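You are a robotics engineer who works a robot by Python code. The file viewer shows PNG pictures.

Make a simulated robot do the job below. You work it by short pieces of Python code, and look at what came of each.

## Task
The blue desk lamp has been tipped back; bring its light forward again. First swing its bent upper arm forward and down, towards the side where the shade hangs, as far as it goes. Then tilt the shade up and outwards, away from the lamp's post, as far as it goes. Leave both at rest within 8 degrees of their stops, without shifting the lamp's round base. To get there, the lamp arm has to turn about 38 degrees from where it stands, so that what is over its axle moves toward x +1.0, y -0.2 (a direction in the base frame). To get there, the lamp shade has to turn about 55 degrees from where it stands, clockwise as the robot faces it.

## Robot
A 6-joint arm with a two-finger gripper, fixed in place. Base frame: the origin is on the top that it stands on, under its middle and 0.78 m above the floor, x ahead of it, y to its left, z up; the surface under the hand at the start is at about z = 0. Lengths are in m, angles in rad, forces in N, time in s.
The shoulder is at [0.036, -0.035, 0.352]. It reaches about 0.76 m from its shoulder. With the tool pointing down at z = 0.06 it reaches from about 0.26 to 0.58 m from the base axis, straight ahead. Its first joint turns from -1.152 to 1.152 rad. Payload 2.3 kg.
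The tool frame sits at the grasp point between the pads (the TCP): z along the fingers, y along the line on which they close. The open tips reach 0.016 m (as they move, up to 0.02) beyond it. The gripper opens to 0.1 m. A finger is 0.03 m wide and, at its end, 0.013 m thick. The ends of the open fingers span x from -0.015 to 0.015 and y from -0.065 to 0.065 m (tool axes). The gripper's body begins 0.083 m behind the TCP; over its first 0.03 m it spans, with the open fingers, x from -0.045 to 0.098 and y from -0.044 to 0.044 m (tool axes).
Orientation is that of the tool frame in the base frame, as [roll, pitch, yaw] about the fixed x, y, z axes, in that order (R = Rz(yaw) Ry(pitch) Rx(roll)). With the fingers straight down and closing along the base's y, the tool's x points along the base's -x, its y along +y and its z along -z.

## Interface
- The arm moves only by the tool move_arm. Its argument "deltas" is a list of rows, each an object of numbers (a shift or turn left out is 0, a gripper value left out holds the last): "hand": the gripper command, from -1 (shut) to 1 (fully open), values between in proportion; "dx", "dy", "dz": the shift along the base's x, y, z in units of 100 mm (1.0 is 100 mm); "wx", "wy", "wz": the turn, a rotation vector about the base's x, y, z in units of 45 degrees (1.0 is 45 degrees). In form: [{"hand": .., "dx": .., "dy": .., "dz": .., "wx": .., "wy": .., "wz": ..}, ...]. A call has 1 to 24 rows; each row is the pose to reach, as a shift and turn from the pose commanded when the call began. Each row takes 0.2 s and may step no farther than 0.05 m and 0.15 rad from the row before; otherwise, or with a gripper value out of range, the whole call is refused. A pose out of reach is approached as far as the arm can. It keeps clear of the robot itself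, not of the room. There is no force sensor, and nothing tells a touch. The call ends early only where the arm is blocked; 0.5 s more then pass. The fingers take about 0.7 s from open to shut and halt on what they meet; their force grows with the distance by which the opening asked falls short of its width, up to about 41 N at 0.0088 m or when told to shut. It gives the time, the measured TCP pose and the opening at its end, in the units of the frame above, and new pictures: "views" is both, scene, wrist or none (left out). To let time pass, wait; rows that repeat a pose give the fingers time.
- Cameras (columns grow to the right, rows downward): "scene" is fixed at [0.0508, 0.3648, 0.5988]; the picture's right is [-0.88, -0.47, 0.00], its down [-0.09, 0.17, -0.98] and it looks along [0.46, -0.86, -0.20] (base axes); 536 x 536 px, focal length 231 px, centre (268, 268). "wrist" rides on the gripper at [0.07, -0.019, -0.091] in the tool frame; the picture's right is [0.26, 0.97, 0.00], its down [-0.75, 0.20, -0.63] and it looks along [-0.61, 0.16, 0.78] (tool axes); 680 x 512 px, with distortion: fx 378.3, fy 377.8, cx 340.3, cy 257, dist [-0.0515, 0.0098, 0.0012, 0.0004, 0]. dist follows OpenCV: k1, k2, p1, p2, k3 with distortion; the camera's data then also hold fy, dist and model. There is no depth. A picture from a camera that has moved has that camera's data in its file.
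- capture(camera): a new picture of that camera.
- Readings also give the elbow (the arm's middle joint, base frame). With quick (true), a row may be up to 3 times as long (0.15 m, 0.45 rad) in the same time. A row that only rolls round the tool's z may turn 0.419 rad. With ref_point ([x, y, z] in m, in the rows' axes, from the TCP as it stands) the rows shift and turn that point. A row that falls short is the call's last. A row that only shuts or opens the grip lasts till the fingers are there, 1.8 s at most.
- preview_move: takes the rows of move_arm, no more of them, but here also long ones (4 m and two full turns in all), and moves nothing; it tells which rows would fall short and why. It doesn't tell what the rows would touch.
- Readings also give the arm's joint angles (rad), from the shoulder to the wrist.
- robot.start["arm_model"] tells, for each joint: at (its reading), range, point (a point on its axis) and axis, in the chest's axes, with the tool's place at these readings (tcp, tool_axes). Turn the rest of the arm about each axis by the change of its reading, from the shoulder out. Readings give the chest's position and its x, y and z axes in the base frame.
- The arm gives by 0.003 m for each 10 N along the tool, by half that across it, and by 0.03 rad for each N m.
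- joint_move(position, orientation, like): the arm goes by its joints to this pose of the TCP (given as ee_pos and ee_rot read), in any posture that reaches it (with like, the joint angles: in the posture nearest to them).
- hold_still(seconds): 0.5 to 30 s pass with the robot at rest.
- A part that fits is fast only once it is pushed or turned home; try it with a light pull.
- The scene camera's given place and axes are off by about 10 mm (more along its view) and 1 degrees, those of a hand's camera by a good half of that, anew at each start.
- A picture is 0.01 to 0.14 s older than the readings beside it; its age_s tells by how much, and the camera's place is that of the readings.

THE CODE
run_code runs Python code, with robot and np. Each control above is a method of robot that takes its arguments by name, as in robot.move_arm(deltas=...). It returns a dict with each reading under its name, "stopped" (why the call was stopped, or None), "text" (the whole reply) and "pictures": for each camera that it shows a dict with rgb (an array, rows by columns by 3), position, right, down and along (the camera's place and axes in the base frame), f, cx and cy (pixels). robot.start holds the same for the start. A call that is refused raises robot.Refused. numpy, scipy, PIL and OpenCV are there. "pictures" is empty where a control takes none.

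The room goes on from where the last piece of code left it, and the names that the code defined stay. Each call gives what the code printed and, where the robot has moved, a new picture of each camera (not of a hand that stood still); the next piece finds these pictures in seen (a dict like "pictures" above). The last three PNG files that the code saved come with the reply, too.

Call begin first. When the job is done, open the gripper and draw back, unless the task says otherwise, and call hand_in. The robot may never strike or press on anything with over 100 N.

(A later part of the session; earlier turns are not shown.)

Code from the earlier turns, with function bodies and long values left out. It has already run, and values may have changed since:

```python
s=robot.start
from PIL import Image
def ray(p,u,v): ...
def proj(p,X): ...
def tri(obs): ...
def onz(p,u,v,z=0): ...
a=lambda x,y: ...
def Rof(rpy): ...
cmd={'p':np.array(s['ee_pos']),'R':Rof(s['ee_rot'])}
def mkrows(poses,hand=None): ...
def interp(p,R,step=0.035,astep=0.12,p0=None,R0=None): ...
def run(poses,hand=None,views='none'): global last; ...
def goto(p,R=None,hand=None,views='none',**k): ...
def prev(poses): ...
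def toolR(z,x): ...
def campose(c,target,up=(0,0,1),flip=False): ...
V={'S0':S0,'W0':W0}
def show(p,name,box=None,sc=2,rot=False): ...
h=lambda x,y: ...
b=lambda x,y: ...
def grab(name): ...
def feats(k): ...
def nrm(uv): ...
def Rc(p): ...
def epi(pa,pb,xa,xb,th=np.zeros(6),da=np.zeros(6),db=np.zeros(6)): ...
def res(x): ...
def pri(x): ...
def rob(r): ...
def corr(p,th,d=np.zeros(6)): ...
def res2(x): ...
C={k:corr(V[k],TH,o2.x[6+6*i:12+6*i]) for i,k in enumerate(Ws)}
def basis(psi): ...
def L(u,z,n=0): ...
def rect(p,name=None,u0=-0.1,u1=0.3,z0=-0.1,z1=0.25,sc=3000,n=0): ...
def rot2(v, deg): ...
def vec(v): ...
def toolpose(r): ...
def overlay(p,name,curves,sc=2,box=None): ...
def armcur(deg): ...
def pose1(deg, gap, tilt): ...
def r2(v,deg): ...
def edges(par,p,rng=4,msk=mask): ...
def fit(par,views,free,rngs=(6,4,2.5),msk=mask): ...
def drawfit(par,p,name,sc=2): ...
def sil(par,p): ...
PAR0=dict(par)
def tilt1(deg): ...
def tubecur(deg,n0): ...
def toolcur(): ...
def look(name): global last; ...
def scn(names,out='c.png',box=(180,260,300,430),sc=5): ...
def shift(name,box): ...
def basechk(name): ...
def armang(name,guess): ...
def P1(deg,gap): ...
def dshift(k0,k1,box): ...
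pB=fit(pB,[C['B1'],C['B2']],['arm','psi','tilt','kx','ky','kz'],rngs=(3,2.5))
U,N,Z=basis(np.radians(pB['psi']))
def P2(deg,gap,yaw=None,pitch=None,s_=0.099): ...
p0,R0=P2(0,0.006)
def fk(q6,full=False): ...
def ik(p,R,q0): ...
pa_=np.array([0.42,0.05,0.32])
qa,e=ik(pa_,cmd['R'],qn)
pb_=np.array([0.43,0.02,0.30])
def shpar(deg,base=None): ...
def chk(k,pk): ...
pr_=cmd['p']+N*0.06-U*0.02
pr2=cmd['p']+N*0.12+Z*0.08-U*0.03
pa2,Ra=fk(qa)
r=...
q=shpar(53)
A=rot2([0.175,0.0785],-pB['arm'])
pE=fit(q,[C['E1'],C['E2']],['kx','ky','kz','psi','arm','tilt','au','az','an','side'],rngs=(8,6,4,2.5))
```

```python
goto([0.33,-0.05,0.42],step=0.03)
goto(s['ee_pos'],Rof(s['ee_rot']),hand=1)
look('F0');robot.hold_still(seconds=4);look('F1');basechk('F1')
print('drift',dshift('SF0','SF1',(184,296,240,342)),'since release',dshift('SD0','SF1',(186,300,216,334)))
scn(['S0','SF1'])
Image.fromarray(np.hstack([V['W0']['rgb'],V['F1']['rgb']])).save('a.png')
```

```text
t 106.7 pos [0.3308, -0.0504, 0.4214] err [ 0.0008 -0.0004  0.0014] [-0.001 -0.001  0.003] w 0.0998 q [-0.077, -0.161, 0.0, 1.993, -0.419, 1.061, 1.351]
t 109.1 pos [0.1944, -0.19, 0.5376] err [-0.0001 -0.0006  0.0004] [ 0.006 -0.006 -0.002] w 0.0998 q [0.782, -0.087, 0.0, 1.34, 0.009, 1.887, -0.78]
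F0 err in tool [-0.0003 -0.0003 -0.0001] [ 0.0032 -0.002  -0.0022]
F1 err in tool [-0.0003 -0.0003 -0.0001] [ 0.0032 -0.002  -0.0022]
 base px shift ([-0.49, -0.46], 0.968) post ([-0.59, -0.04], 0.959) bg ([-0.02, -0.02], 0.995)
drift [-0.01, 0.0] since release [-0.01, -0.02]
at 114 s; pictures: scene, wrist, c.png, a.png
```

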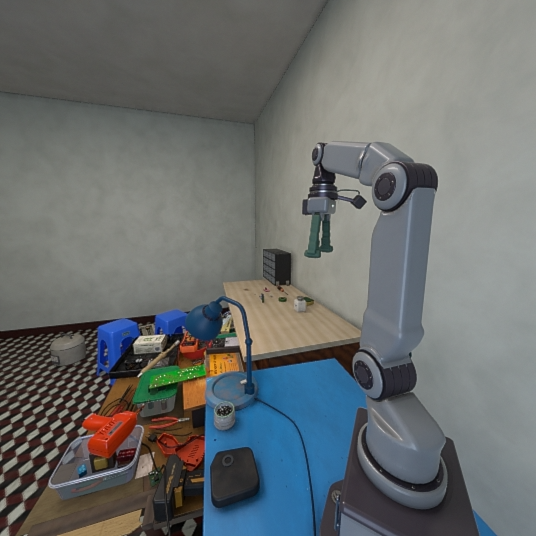

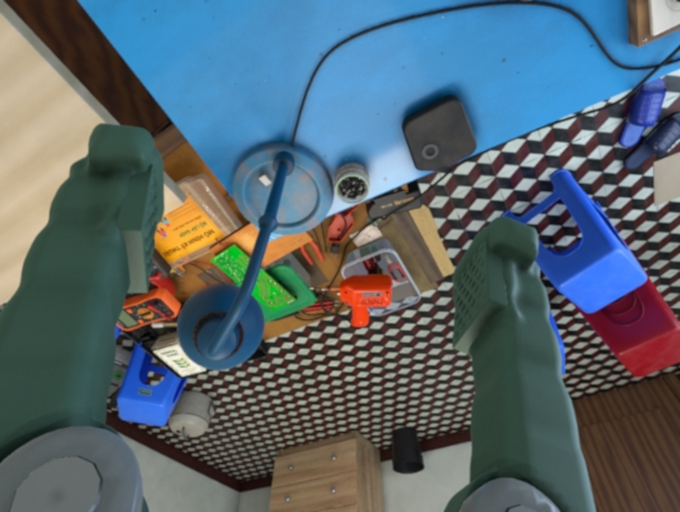

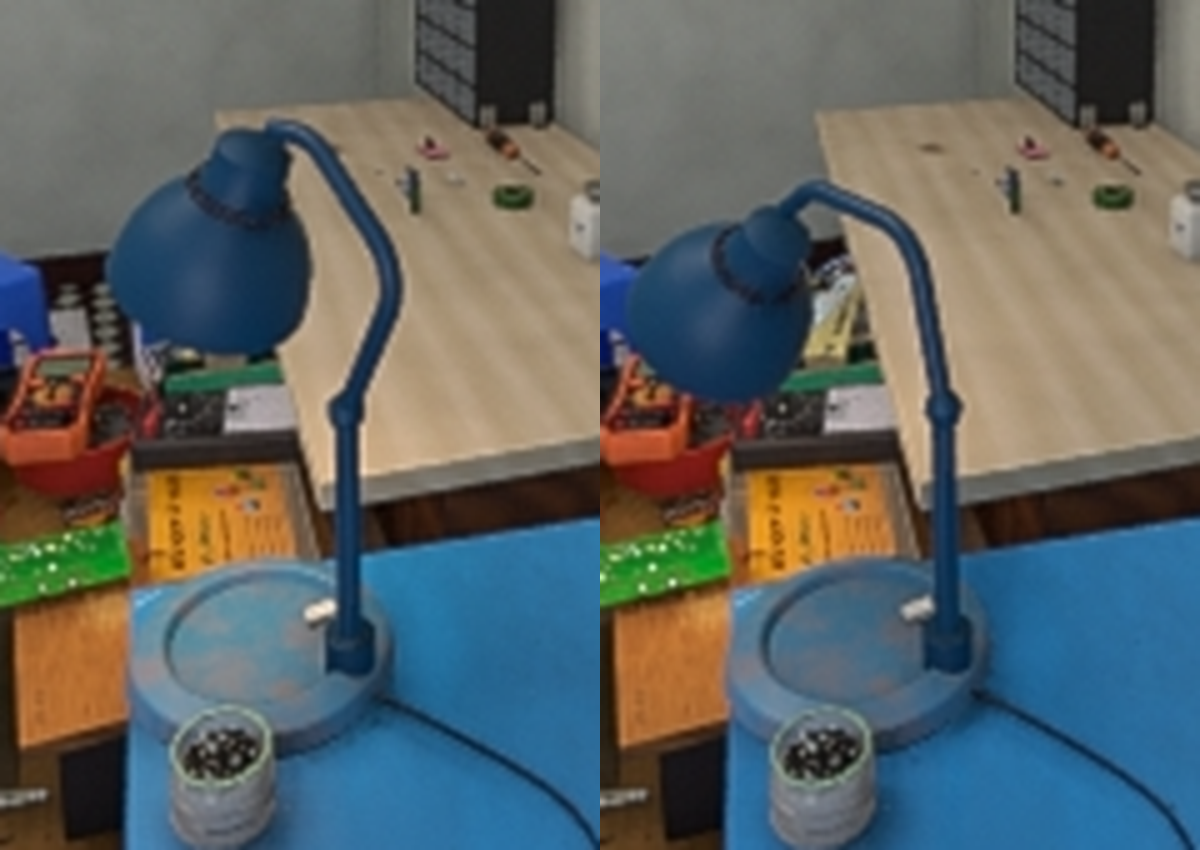

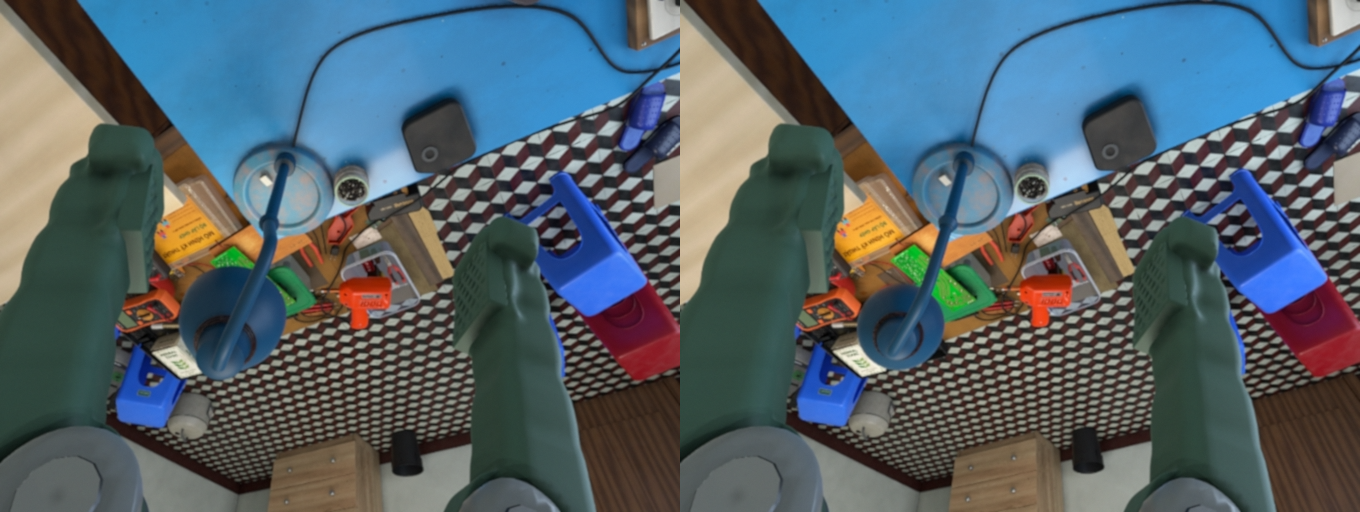

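Request:
hand_in()

```text
Handed in.
```

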